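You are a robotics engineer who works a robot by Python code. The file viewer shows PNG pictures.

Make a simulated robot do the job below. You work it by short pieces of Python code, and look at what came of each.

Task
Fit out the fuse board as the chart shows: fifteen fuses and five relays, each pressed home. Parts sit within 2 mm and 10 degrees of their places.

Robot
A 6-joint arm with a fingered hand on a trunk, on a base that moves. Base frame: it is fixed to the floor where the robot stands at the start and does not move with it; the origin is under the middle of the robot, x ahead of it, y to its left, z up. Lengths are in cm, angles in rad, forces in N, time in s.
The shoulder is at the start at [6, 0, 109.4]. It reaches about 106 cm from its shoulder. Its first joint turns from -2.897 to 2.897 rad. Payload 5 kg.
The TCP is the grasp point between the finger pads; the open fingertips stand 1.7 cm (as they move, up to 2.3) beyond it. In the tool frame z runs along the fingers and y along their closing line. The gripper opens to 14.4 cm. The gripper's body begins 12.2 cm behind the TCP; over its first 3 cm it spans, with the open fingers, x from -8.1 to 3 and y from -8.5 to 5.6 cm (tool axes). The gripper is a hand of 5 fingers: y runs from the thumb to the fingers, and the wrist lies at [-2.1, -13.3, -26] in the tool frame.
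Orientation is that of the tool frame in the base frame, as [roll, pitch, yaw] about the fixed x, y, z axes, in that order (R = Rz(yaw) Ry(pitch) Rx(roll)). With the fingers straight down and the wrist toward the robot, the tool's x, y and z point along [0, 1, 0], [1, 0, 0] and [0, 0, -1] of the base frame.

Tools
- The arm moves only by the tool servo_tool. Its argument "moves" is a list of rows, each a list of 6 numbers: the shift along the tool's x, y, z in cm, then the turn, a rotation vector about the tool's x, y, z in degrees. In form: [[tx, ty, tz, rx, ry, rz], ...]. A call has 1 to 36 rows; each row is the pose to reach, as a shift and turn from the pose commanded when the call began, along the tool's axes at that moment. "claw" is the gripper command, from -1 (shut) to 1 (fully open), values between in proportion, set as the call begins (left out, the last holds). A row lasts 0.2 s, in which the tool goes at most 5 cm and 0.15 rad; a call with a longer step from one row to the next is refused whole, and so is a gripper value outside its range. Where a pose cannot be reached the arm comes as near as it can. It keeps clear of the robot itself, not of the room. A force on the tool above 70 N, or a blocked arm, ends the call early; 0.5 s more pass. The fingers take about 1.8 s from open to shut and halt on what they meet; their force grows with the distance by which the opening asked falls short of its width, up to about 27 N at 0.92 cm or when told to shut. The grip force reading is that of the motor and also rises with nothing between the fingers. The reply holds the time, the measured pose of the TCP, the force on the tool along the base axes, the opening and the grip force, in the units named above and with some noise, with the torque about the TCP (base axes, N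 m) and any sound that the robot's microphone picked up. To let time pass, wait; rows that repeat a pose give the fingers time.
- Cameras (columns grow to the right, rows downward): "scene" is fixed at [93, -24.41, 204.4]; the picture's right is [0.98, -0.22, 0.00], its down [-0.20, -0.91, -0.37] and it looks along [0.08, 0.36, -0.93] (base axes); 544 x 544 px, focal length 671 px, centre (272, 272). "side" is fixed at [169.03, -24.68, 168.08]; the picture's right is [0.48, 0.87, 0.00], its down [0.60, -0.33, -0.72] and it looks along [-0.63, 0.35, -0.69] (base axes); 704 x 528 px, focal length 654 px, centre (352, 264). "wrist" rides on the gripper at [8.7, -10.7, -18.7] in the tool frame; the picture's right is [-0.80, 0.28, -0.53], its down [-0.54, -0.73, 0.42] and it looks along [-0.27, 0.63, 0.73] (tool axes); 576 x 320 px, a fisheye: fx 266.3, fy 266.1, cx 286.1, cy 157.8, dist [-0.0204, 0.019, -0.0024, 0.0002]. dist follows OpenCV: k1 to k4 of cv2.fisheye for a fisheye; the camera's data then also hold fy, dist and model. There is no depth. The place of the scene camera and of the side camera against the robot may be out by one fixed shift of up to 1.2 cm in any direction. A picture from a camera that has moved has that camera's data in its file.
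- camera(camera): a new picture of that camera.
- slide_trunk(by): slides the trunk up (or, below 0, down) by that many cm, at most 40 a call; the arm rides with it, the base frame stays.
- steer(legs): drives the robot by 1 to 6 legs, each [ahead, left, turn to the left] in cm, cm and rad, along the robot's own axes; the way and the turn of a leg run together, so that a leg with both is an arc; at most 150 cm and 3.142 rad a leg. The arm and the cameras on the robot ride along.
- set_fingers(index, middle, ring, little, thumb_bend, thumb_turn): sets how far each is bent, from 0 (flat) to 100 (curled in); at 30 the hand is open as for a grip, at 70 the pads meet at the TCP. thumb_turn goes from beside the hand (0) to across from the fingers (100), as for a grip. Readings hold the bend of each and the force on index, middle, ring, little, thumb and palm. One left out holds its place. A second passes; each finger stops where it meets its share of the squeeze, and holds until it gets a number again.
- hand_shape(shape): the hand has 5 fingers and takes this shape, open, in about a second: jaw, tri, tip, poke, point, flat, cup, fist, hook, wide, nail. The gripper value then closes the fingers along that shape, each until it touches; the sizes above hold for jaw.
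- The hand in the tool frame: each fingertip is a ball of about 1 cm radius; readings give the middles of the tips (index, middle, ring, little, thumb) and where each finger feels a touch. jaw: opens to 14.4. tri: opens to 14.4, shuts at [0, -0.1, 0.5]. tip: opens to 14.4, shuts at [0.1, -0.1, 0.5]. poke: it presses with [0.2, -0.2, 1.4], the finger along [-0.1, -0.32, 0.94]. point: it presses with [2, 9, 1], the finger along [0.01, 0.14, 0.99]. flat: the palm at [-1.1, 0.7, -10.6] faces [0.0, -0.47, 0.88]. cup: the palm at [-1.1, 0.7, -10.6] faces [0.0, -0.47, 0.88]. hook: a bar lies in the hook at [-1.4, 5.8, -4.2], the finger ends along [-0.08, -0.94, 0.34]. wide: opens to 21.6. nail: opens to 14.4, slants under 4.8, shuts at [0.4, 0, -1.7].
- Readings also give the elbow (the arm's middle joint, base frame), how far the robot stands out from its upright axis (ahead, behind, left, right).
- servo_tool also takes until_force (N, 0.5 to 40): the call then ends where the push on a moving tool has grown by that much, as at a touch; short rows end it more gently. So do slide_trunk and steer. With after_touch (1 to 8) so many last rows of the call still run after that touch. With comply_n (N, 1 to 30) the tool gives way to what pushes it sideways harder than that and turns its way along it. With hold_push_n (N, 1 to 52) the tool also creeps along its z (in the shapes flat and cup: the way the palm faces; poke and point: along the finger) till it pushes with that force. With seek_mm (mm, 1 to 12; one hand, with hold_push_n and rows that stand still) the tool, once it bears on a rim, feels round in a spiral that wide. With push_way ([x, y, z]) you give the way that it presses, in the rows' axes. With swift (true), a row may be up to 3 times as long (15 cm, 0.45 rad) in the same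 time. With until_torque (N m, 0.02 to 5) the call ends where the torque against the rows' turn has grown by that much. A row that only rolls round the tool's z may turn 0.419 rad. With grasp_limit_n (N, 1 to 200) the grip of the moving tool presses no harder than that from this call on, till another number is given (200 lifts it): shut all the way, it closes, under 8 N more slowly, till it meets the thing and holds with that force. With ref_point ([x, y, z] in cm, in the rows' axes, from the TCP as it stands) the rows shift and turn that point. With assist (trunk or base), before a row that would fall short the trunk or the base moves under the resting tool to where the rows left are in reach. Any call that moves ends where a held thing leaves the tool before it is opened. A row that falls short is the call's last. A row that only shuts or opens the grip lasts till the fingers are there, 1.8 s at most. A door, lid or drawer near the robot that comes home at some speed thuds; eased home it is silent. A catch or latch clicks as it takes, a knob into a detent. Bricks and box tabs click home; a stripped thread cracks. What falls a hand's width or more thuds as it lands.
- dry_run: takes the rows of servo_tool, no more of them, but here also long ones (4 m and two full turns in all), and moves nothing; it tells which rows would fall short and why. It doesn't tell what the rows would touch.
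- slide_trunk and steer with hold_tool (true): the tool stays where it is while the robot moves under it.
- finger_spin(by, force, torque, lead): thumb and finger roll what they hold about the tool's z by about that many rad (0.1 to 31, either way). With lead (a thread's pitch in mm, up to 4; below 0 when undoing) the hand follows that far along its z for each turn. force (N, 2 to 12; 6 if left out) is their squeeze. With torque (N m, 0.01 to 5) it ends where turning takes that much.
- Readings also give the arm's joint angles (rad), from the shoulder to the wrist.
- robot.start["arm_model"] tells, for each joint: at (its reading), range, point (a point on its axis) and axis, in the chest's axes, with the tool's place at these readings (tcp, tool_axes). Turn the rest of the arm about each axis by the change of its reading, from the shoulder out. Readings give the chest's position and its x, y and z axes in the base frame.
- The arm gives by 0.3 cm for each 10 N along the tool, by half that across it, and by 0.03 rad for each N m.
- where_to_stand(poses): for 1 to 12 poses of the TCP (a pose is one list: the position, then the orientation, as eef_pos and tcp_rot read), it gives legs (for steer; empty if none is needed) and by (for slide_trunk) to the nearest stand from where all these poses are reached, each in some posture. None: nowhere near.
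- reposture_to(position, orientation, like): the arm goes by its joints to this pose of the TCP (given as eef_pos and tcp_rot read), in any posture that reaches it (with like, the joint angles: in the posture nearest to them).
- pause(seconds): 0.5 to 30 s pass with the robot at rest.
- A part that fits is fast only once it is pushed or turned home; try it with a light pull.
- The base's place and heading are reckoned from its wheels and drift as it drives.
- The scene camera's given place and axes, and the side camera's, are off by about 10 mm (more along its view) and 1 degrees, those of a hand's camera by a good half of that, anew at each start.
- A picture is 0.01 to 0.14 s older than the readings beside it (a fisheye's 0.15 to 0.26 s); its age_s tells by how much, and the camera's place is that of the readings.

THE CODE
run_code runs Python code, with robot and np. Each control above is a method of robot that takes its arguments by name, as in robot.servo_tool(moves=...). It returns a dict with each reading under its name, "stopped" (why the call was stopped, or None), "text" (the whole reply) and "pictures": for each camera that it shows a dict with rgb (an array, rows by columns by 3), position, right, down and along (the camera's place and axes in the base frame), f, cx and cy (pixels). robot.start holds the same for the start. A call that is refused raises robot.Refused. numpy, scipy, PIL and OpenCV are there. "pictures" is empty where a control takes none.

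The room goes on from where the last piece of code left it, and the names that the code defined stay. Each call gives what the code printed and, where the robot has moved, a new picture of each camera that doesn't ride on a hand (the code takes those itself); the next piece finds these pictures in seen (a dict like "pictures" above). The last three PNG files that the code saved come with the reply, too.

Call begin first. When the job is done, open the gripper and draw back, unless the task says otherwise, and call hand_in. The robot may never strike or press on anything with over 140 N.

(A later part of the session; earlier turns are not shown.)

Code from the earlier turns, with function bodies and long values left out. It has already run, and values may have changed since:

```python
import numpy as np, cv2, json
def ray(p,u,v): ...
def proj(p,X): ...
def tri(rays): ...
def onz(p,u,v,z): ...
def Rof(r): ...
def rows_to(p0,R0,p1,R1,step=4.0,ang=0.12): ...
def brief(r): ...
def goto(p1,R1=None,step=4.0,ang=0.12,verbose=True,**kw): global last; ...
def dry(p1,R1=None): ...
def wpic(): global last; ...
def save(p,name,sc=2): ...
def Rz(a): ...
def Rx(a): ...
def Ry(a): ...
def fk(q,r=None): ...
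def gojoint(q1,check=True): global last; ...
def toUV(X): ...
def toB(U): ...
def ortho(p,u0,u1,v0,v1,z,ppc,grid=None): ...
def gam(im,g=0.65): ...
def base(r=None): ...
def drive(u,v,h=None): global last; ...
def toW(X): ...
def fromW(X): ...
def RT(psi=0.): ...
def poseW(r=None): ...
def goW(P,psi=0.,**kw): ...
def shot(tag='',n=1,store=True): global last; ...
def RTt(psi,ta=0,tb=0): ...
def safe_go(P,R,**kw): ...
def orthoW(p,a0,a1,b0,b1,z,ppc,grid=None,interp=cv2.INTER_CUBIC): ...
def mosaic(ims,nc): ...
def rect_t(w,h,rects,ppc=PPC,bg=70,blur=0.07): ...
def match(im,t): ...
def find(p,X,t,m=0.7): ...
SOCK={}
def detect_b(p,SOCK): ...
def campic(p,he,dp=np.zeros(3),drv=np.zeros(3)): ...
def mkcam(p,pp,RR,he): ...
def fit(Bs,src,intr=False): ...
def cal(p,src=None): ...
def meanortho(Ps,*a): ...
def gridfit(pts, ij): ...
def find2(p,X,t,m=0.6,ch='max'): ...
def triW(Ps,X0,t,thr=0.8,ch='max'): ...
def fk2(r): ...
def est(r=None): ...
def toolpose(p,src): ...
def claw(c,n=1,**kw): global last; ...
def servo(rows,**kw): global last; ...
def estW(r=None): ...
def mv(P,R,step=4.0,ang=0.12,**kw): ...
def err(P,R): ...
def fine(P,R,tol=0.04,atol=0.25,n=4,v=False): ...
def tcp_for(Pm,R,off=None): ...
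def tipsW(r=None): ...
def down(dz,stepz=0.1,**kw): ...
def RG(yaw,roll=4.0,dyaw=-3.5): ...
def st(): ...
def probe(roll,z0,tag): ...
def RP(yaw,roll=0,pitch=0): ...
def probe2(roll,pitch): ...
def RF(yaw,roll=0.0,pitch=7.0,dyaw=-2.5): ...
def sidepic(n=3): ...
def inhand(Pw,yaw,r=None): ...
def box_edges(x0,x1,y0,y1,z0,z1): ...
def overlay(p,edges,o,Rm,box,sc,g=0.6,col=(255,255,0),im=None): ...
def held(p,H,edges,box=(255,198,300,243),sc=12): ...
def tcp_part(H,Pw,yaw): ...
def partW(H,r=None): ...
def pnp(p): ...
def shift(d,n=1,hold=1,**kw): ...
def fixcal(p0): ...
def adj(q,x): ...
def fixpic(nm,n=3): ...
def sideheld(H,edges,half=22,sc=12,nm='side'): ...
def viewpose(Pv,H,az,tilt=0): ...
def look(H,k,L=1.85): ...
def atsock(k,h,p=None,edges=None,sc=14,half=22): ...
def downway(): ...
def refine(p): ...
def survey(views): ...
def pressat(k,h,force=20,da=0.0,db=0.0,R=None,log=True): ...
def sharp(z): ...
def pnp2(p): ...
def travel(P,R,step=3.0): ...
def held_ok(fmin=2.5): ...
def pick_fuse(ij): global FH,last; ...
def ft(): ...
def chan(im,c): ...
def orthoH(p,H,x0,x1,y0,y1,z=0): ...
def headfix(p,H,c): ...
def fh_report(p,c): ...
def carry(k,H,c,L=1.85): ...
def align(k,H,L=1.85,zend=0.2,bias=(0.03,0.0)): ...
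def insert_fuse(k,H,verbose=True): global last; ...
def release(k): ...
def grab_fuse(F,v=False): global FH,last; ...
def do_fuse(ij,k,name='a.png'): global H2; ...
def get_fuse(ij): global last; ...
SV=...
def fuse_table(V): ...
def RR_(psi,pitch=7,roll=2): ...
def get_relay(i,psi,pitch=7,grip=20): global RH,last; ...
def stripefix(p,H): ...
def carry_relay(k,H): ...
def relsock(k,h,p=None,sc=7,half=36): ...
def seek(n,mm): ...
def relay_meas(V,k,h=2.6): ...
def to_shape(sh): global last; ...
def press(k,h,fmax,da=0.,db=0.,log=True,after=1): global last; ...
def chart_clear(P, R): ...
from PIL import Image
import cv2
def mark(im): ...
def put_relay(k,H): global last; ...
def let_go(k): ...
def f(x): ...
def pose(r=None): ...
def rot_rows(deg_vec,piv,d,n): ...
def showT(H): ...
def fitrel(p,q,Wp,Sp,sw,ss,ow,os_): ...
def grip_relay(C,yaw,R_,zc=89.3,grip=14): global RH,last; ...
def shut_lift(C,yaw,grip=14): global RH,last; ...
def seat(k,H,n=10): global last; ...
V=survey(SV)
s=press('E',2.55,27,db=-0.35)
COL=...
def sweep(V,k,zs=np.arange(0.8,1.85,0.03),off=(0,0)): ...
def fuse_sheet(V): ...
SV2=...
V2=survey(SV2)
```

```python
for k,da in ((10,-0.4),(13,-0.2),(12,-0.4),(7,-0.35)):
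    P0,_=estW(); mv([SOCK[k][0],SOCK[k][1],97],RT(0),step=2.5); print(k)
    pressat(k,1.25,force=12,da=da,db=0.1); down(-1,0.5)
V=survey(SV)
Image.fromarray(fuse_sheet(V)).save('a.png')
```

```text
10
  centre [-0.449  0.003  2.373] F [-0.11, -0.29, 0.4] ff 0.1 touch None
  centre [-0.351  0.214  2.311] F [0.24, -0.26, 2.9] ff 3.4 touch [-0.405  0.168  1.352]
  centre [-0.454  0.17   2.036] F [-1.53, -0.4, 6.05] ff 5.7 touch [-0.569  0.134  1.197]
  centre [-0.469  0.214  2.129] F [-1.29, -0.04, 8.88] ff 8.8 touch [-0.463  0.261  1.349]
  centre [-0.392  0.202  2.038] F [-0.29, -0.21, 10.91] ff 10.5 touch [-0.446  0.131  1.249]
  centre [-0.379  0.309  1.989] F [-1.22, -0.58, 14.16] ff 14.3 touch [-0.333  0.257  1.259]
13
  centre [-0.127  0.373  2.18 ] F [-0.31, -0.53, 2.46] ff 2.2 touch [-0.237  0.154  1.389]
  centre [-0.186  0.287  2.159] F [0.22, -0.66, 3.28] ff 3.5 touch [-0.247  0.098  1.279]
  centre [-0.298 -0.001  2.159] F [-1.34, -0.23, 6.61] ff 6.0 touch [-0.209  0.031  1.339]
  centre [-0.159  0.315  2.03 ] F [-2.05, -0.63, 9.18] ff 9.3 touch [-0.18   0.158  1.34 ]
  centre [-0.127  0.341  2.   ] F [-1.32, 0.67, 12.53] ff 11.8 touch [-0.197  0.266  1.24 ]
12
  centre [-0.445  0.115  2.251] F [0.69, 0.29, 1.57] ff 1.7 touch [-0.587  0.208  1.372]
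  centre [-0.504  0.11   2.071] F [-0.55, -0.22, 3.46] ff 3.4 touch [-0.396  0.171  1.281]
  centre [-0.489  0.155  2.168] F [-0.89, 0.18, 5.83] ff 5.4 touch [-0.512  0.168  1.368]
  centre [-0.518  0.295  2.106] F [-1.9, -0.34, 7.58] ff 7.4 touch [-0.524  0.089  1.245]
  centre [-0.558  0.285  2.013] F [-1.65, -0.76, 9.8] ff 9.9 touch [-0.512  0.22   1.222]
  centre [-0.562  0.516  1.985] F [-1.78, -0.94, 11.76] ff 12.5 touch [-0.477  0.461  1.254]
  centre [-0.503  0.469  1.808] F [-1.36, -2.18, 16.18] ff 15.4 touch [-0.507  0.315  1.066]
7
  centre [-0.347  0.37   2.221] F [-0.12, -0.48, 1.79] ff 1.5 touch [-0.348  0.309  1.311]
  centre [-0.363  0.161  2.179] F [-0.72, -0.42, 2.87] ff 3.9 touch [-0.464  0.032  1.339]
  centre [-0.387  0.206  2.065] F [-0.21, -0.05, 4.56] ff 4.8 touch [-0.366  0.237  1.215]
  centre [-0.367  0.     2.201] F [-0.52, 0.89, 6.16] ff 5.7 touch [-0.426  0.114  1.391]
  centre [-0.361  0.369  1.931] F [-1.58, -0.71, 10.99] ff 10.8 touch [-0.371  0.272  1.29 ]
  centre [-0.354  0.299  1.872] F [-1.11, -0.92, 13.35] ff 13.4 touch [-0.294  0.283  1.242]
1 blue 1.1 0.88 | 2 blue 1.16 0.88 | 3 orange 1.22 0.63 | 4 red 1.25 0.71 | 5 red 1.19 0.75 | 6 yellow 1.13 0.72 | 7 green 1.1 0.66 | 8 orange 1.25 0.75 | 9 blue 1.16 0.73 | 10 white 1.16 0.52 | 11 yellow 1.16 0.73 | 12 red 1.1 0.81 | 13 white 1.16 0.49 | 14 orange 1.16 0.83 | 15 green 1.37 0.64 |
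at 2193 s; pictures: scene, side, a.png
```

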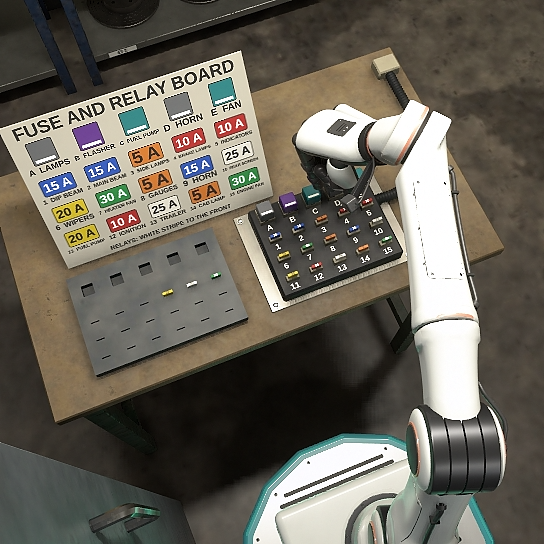

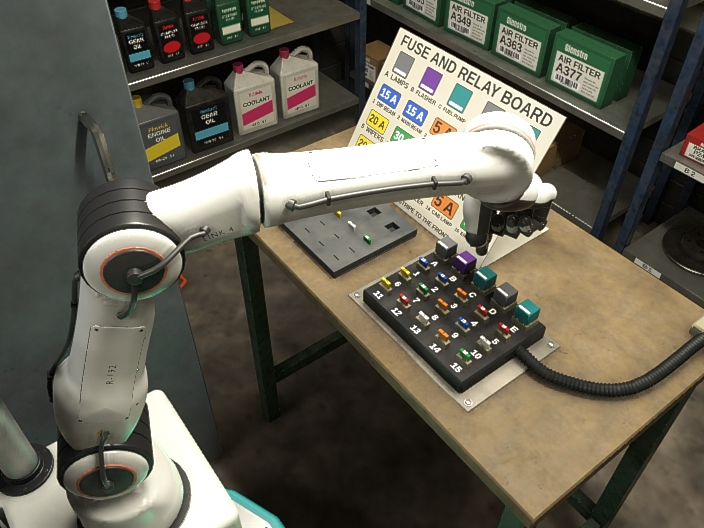

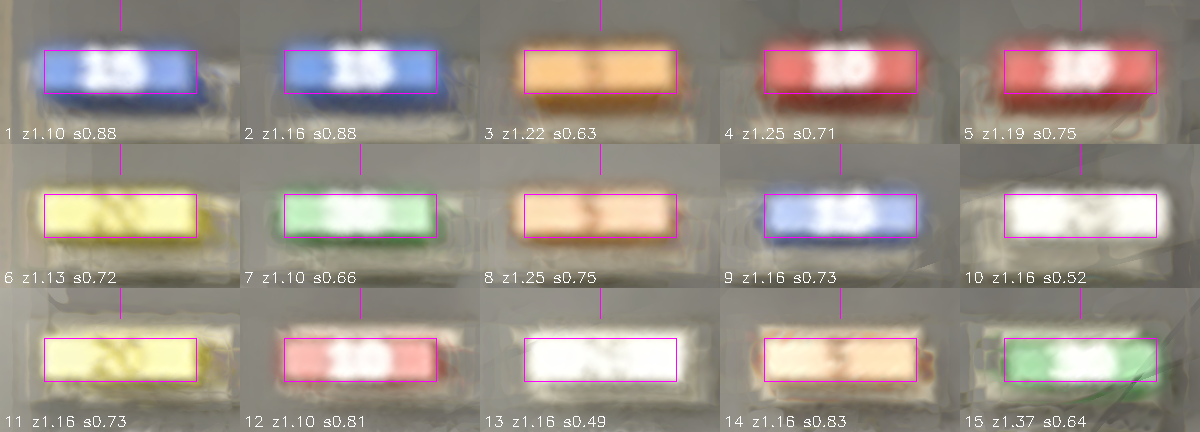

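```python
for k,da in ((3,0.12),(8,0.15),(4,0.0),(5,0.0),(15,-0.15)):
    mv([SOCK[k][0],SOCK[k][1],97],RT(0),step=2.5); print(k)
    pressat(k,1.25,force=12,da=da,db=0.1); down(-1,0.5)
V=survey(SV2+[([56,18,98],(0,0,0)),([62,20,98],(0,12,0)),([62,10,99],(-40,0,0)),([62,16,97],(0,0,0)),([58,20,100],(25,0,0))])
Image.fromarray(fuse_sheet(V)).save('a.png'); print()
for k in 'ABCDE': print(k,relay_meas(V,k,2.4))
```

```text
3
  centre [0.111 0.186 2.192] F [0.28, -0.6, 1.53] ff 1.8 touch [0.174 0.194 1.272]
  centre [0.218 0.268 2.323] F [-0.41, 0.29, 4.2] ff 4.7 touch [0.161 0.29  1.373]
  centre [0.116 0.171 2.115] F [0.67, 0.21, 5.45] ff 5.5 touch [0.17  0.102 1.195]
  centre [0.215 0.167 2.   ] F [1.01, -0.35, 8.36] ff 8.2 touch [0.268 0.248 1.211]
  centre [0.172 0.446 1.911] F [1.05, -0.5, 12.15] ff 11.9 touch [0.155 0.399 1.281]
8
  centre [-0.064  0.211  2.285] F [-0.23, -0.05, 0.79] ff 0.5 touch [0.035 0.085 1.435]
  centre [0.089 0.159 2.139] F [-0.04, 0.06, 3.71] ff 3.4 touch [0.078 0.274 1.33 ]
  centre [0.134 0.232 2.094] F [0.82, -0.1, 5.4] ff 6.5 touch [0.113 0.149 1.343]
  centre [0.084 0.242 2.213] F [1.01, 0.57, 8.44] ff 8.0 touch [0.024 0.19  1.363]
  centre [-0.024  0.321  2.082] F [0.59, 0.45, 9.4] ff 8.8 touch [0.097 0.21  1.331]
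  centre [0.055 0.196 1.987] F [0.16, 0.0, 11.42] ff 11.4 touch [0.005 0.154 1.217]
  centre [0.094 0.402 1.907] F [-0.94, 0.65, 17.04] ff 17.0 touch [0.073 0.382 1.247]
4
  centre [-0.117  0.06   2.295] F [0.07, 0.23, 1.66] ff 0.8 touch [-0.114  0.001  1.355]
  centre [0.046 0.052 2.282] F [-0.47, -0.16, 3.74] ff 3.2 touch [0.009 0.144 1.402]
  centre [-0.041 -0.212  2.237] F [0.61, 0.93, 3.77] ff 3.8 touch [-0.137 -0.179  1.316]
  centre [-0.14   0.206  1.944] F [-0.02, -0.72, 8.82] ff 8.4 touch [-0.111  0.185  1.304]
  centre [-0.015  0.39   1.922] F [0.16, -1.33, 10.46] ff 9.7 touch [-0.096  0.311  1.292]
  centre [-0.085 -0.102  1.867] F [-0.66, 0.61, 12.85] ff 12.5 touch [-0.117 -0.192  1.167]
5
  centre [-0.057  0.363  2.188] F [-0.58, -0.35, 2.38] ff 2.6 touch [0.054 0.276 1.328]
  centre [-0.052  0.216  2.221] F [0.47, 0.99, 3.64] ff 4.9 touch [-0.011  0.179  1.361]
  centre [-0.058  0.002  2.056] F [0.58, 0.78, 6.07] ff 5.2 touch [0.113 0.035 1.156]
  centre [0.031 0.214 2.017] F [0.65, -0.1, 8.65] ff 8.7 touch [0.033 0.148 1.197]
  centre [0.04  0.288 1.914] F [0.68, 0.65, 11.49] ff 11.4 touch [0.1   0.344 1.165]
  centre [-0.114 -0.158  2.085] F [2.44, 6.07, 12.18] ff 19.8 touch [0.079 0.01  1.237]
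15
  centre [-0.103  0.035  2.157] F [-0.14, -0.76, 2.05] ff 1.8 touch [-0.082  0.065  1.187]
  centre [-0.067  0.288  2.044] F [-0.7, -0.82, 5.22] ff 4.9 touch [-0.126  0.25   1.233]
  centre [0.007 0.132 2.056] F [0.48, 1.52, 6.93] ff 6.4 touch [-0.011  0.135  1.306]
  centre [-0.133 -0.093  2.103] F [0.63, 5.06, 8.44] ff 20.6 touch [ 0.249 -0.047  1.314]
  centre [-0.4   -0.44   2.189] F [-3.66, 6.61, 10.0] ff 17.1 touch [ 0.109 -0.215  1.32 ]
  centre [-0.51  -0.487  2.252] F [-3.4, 7.52, 13.18] ff 20.3 touch [ 0.02  -0.299  1.283]
1 blue 1.13 0.9 | 2 blue 1.16 0.88 | 3 orange 1.16 0.64 | 4 red 1.13 0.76 | 5 red 1.1 0.74 | 6 yellow 1.13 0.76 | 7 green 1.13 0.73 | 8 orange 1.13 0.77 | 9 blue 1.16 0.68 | 10 white 1.16 0.56 | 11 yellow 1.16 0.76 | 12 red 1.1 0.76 | 13 white 1.13 0.57 | 14 orange 1.19 0.74 | 15 green 1.16 0.64 | 
A (array([-0.039,  0.046,  2.342]), 13, np.float64(0.012))
B (array([-0.024,  0.039,  2.376]), 13, np.float64(0.01))
C (array([0.006, 0.045, 2.399]), 12, np.float64(0.013))
D (array([0.007, 0.06 , 2.357]), 11, np.float64(0.016))
E (array([ 0.045, -0.004,  2.411]), 9, np.float64(0.009))
at 2307 s; pictures: scene, side, a.png
```

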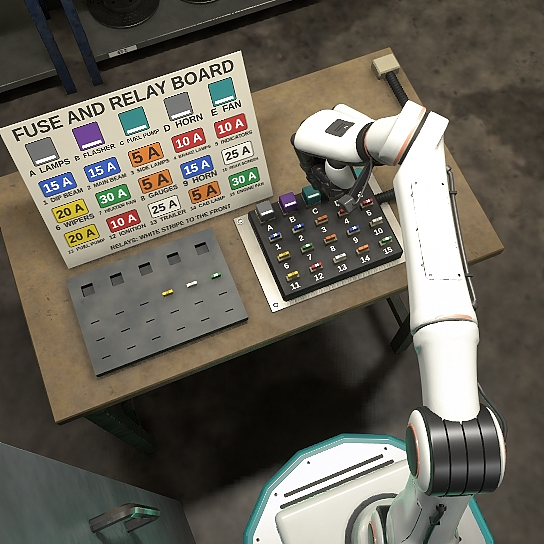

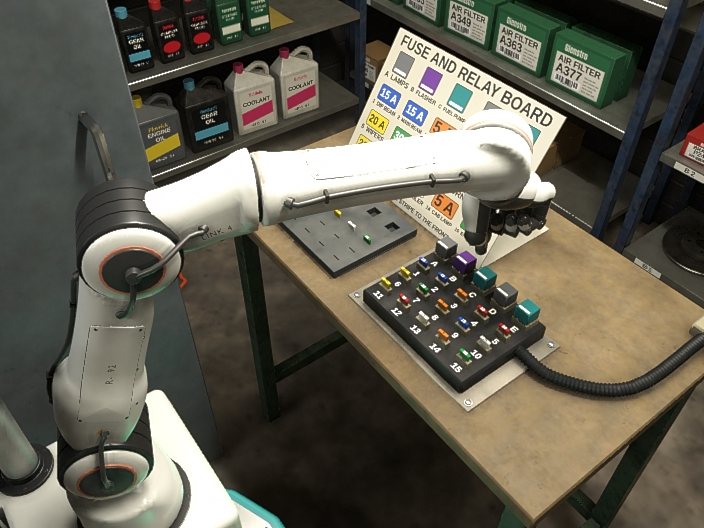

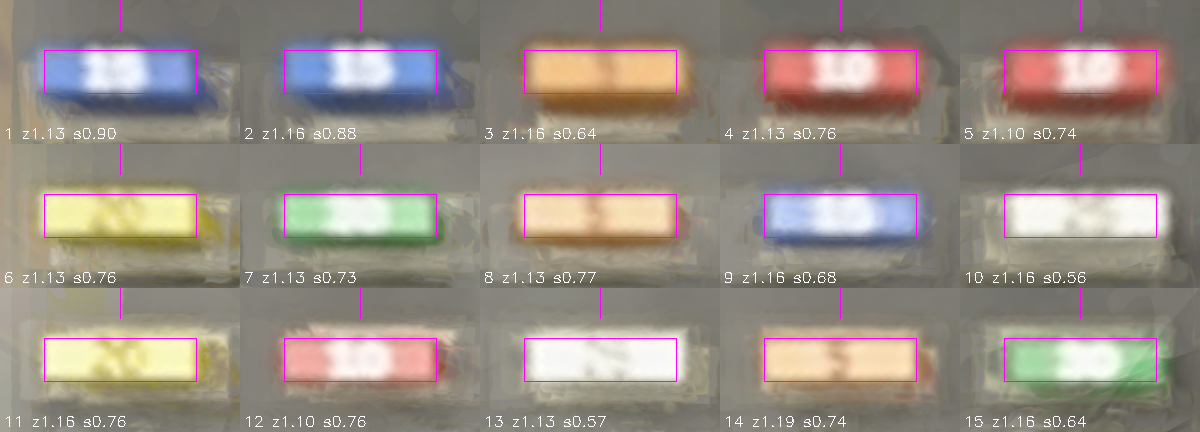

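```python
mv([60,14,106],RT(0),step=2.5); mv([84,8,114],RT(0),step=3)
last=robot.hand_shape(shape='jaw'); servo([[0]*6]*4,claw=1,grasp_limit_n=200)
last=robot.pause(seconds=3); print(st(),last['shape'])
qs=fixpic('side',4); qc=fixpic('scene',4)
Image.fromarray(qs['rgb'][150:420,240:570]).resize((1320,1080),Image.LANCZOS).save('a.png')
Image.fromarray(qc['rgb'][40:390,0:430]).resize((1290,1050),Image.LANCZOS).save('b.png')
s0=robot.start['pictures']['scene']['rgb']
Image.fromarray(np.hstack([s0,qc['rgb']])).save('c.png')
```

```text
P=[ 84.015   8.095 114.076] F=[0.01, -0.08, -0.15] ff=0.0,0.1 gap=13.65 touch=None stop=None jaw
at 2318 s; pictures: scene, side, a.png, b.png, c.png
```

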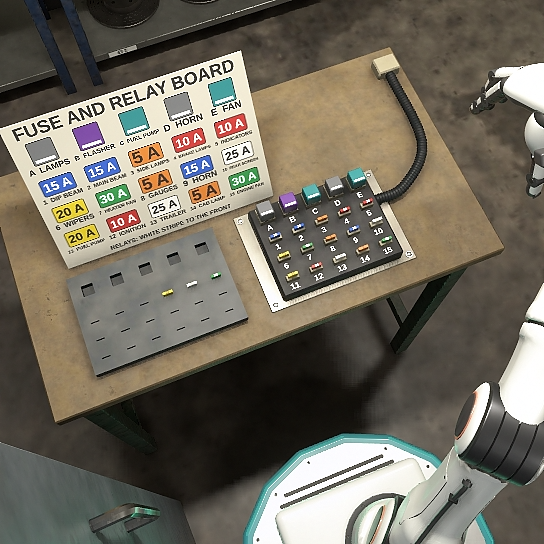

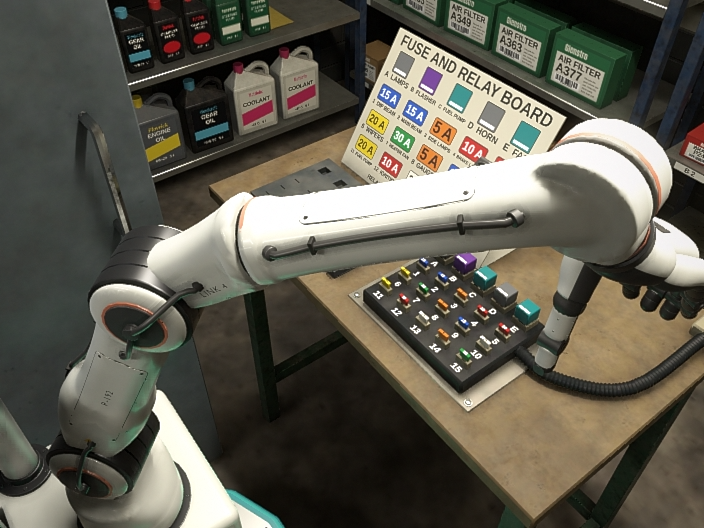

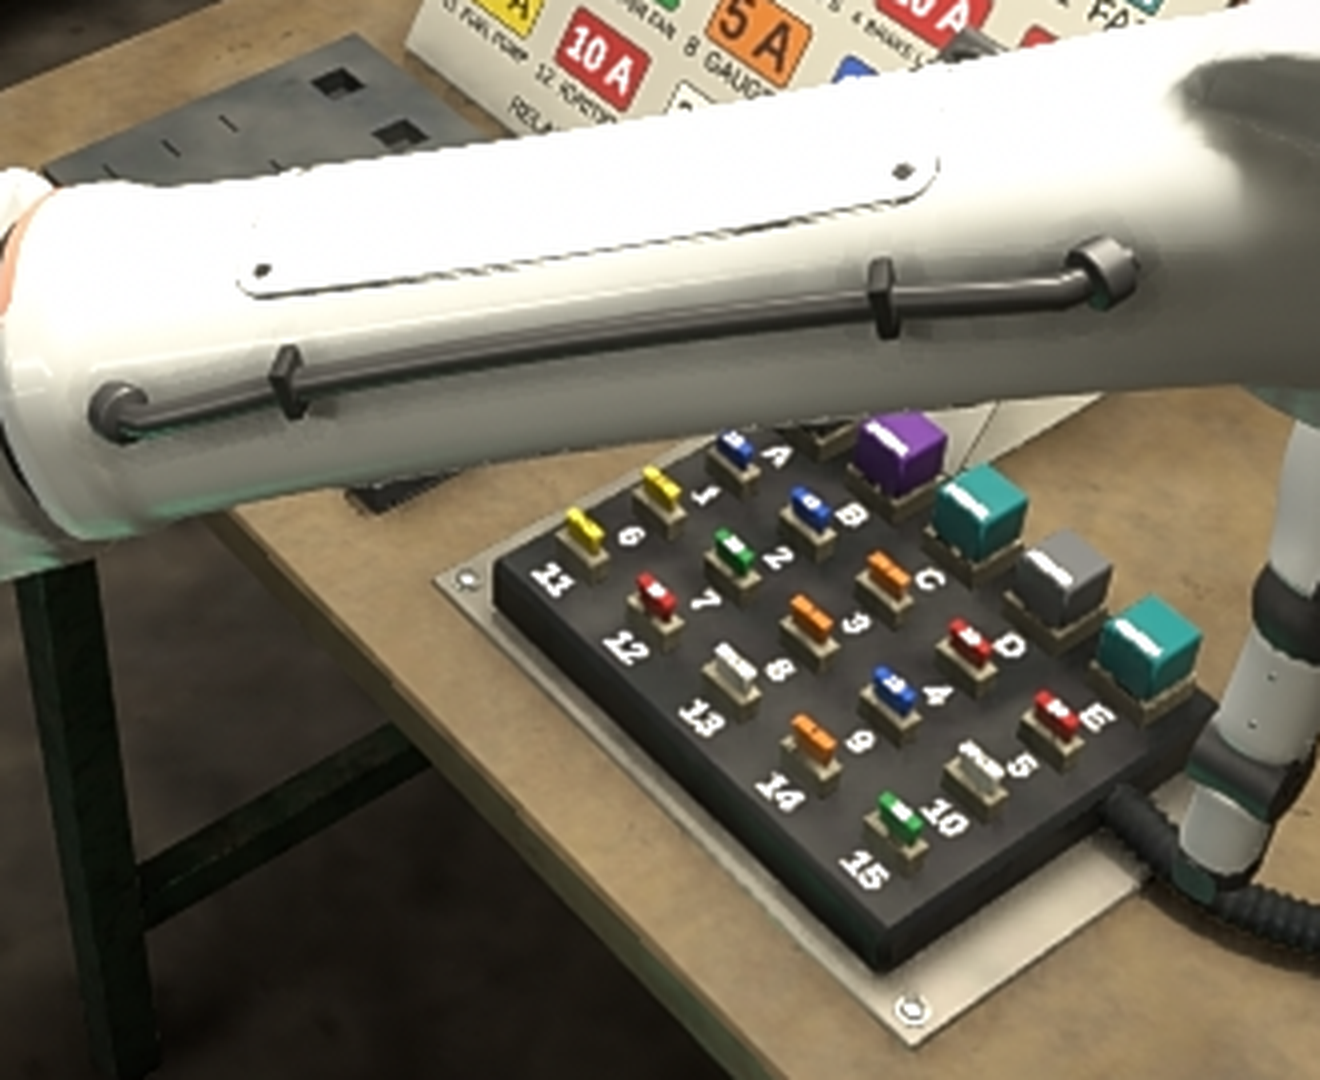

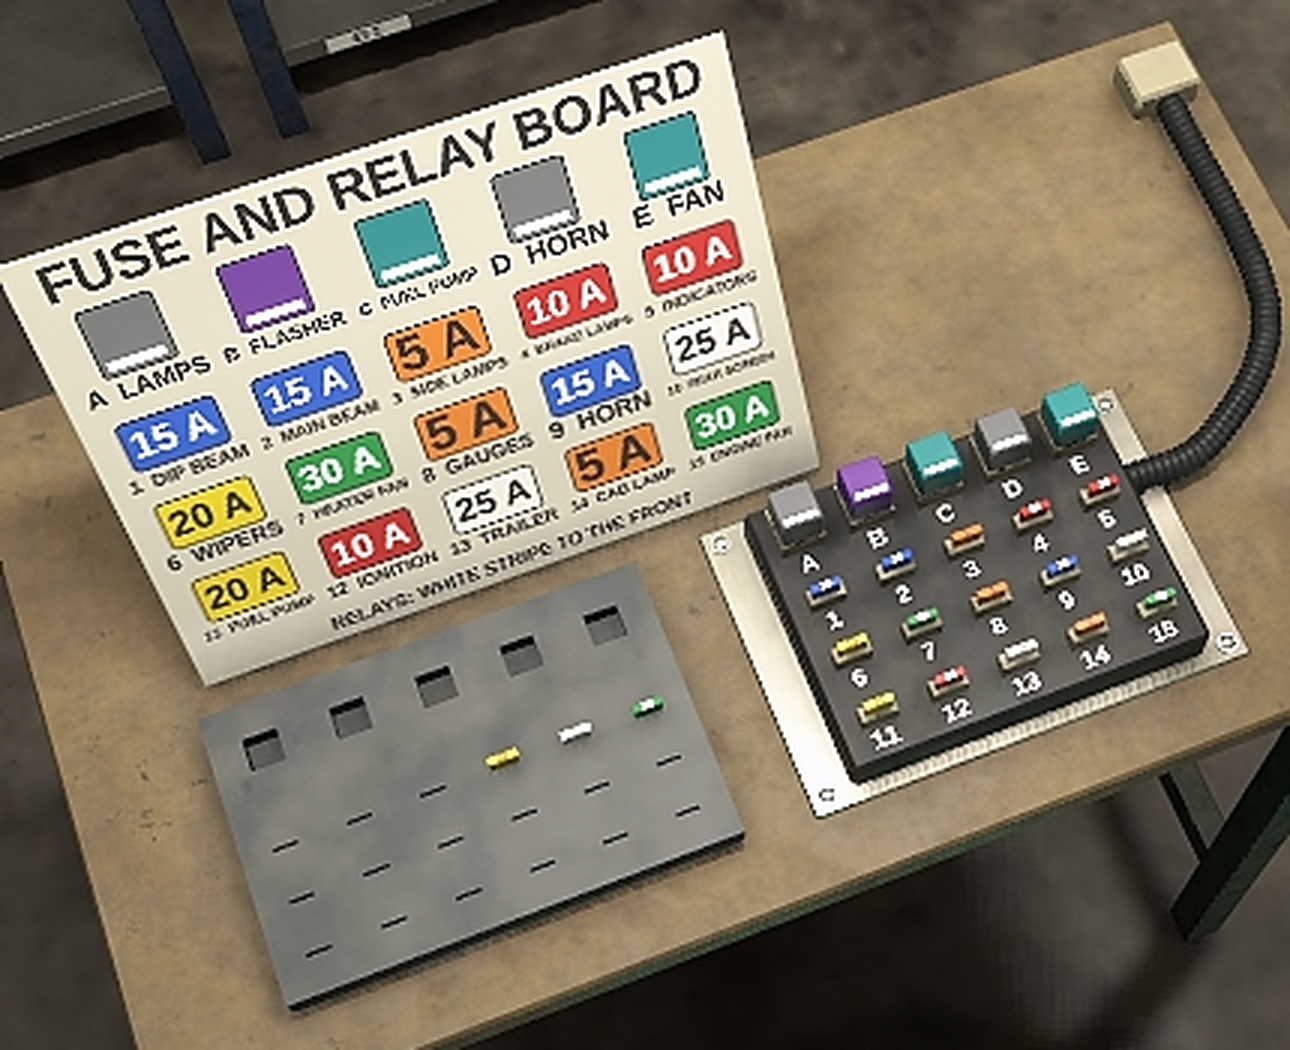

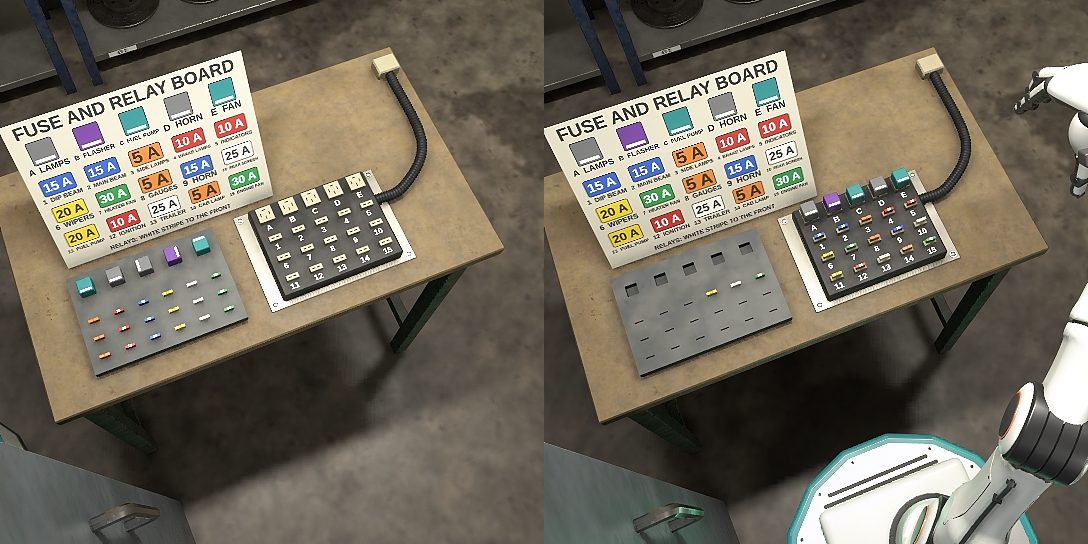

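Request:
hand_in()

```text
Handed in.
```

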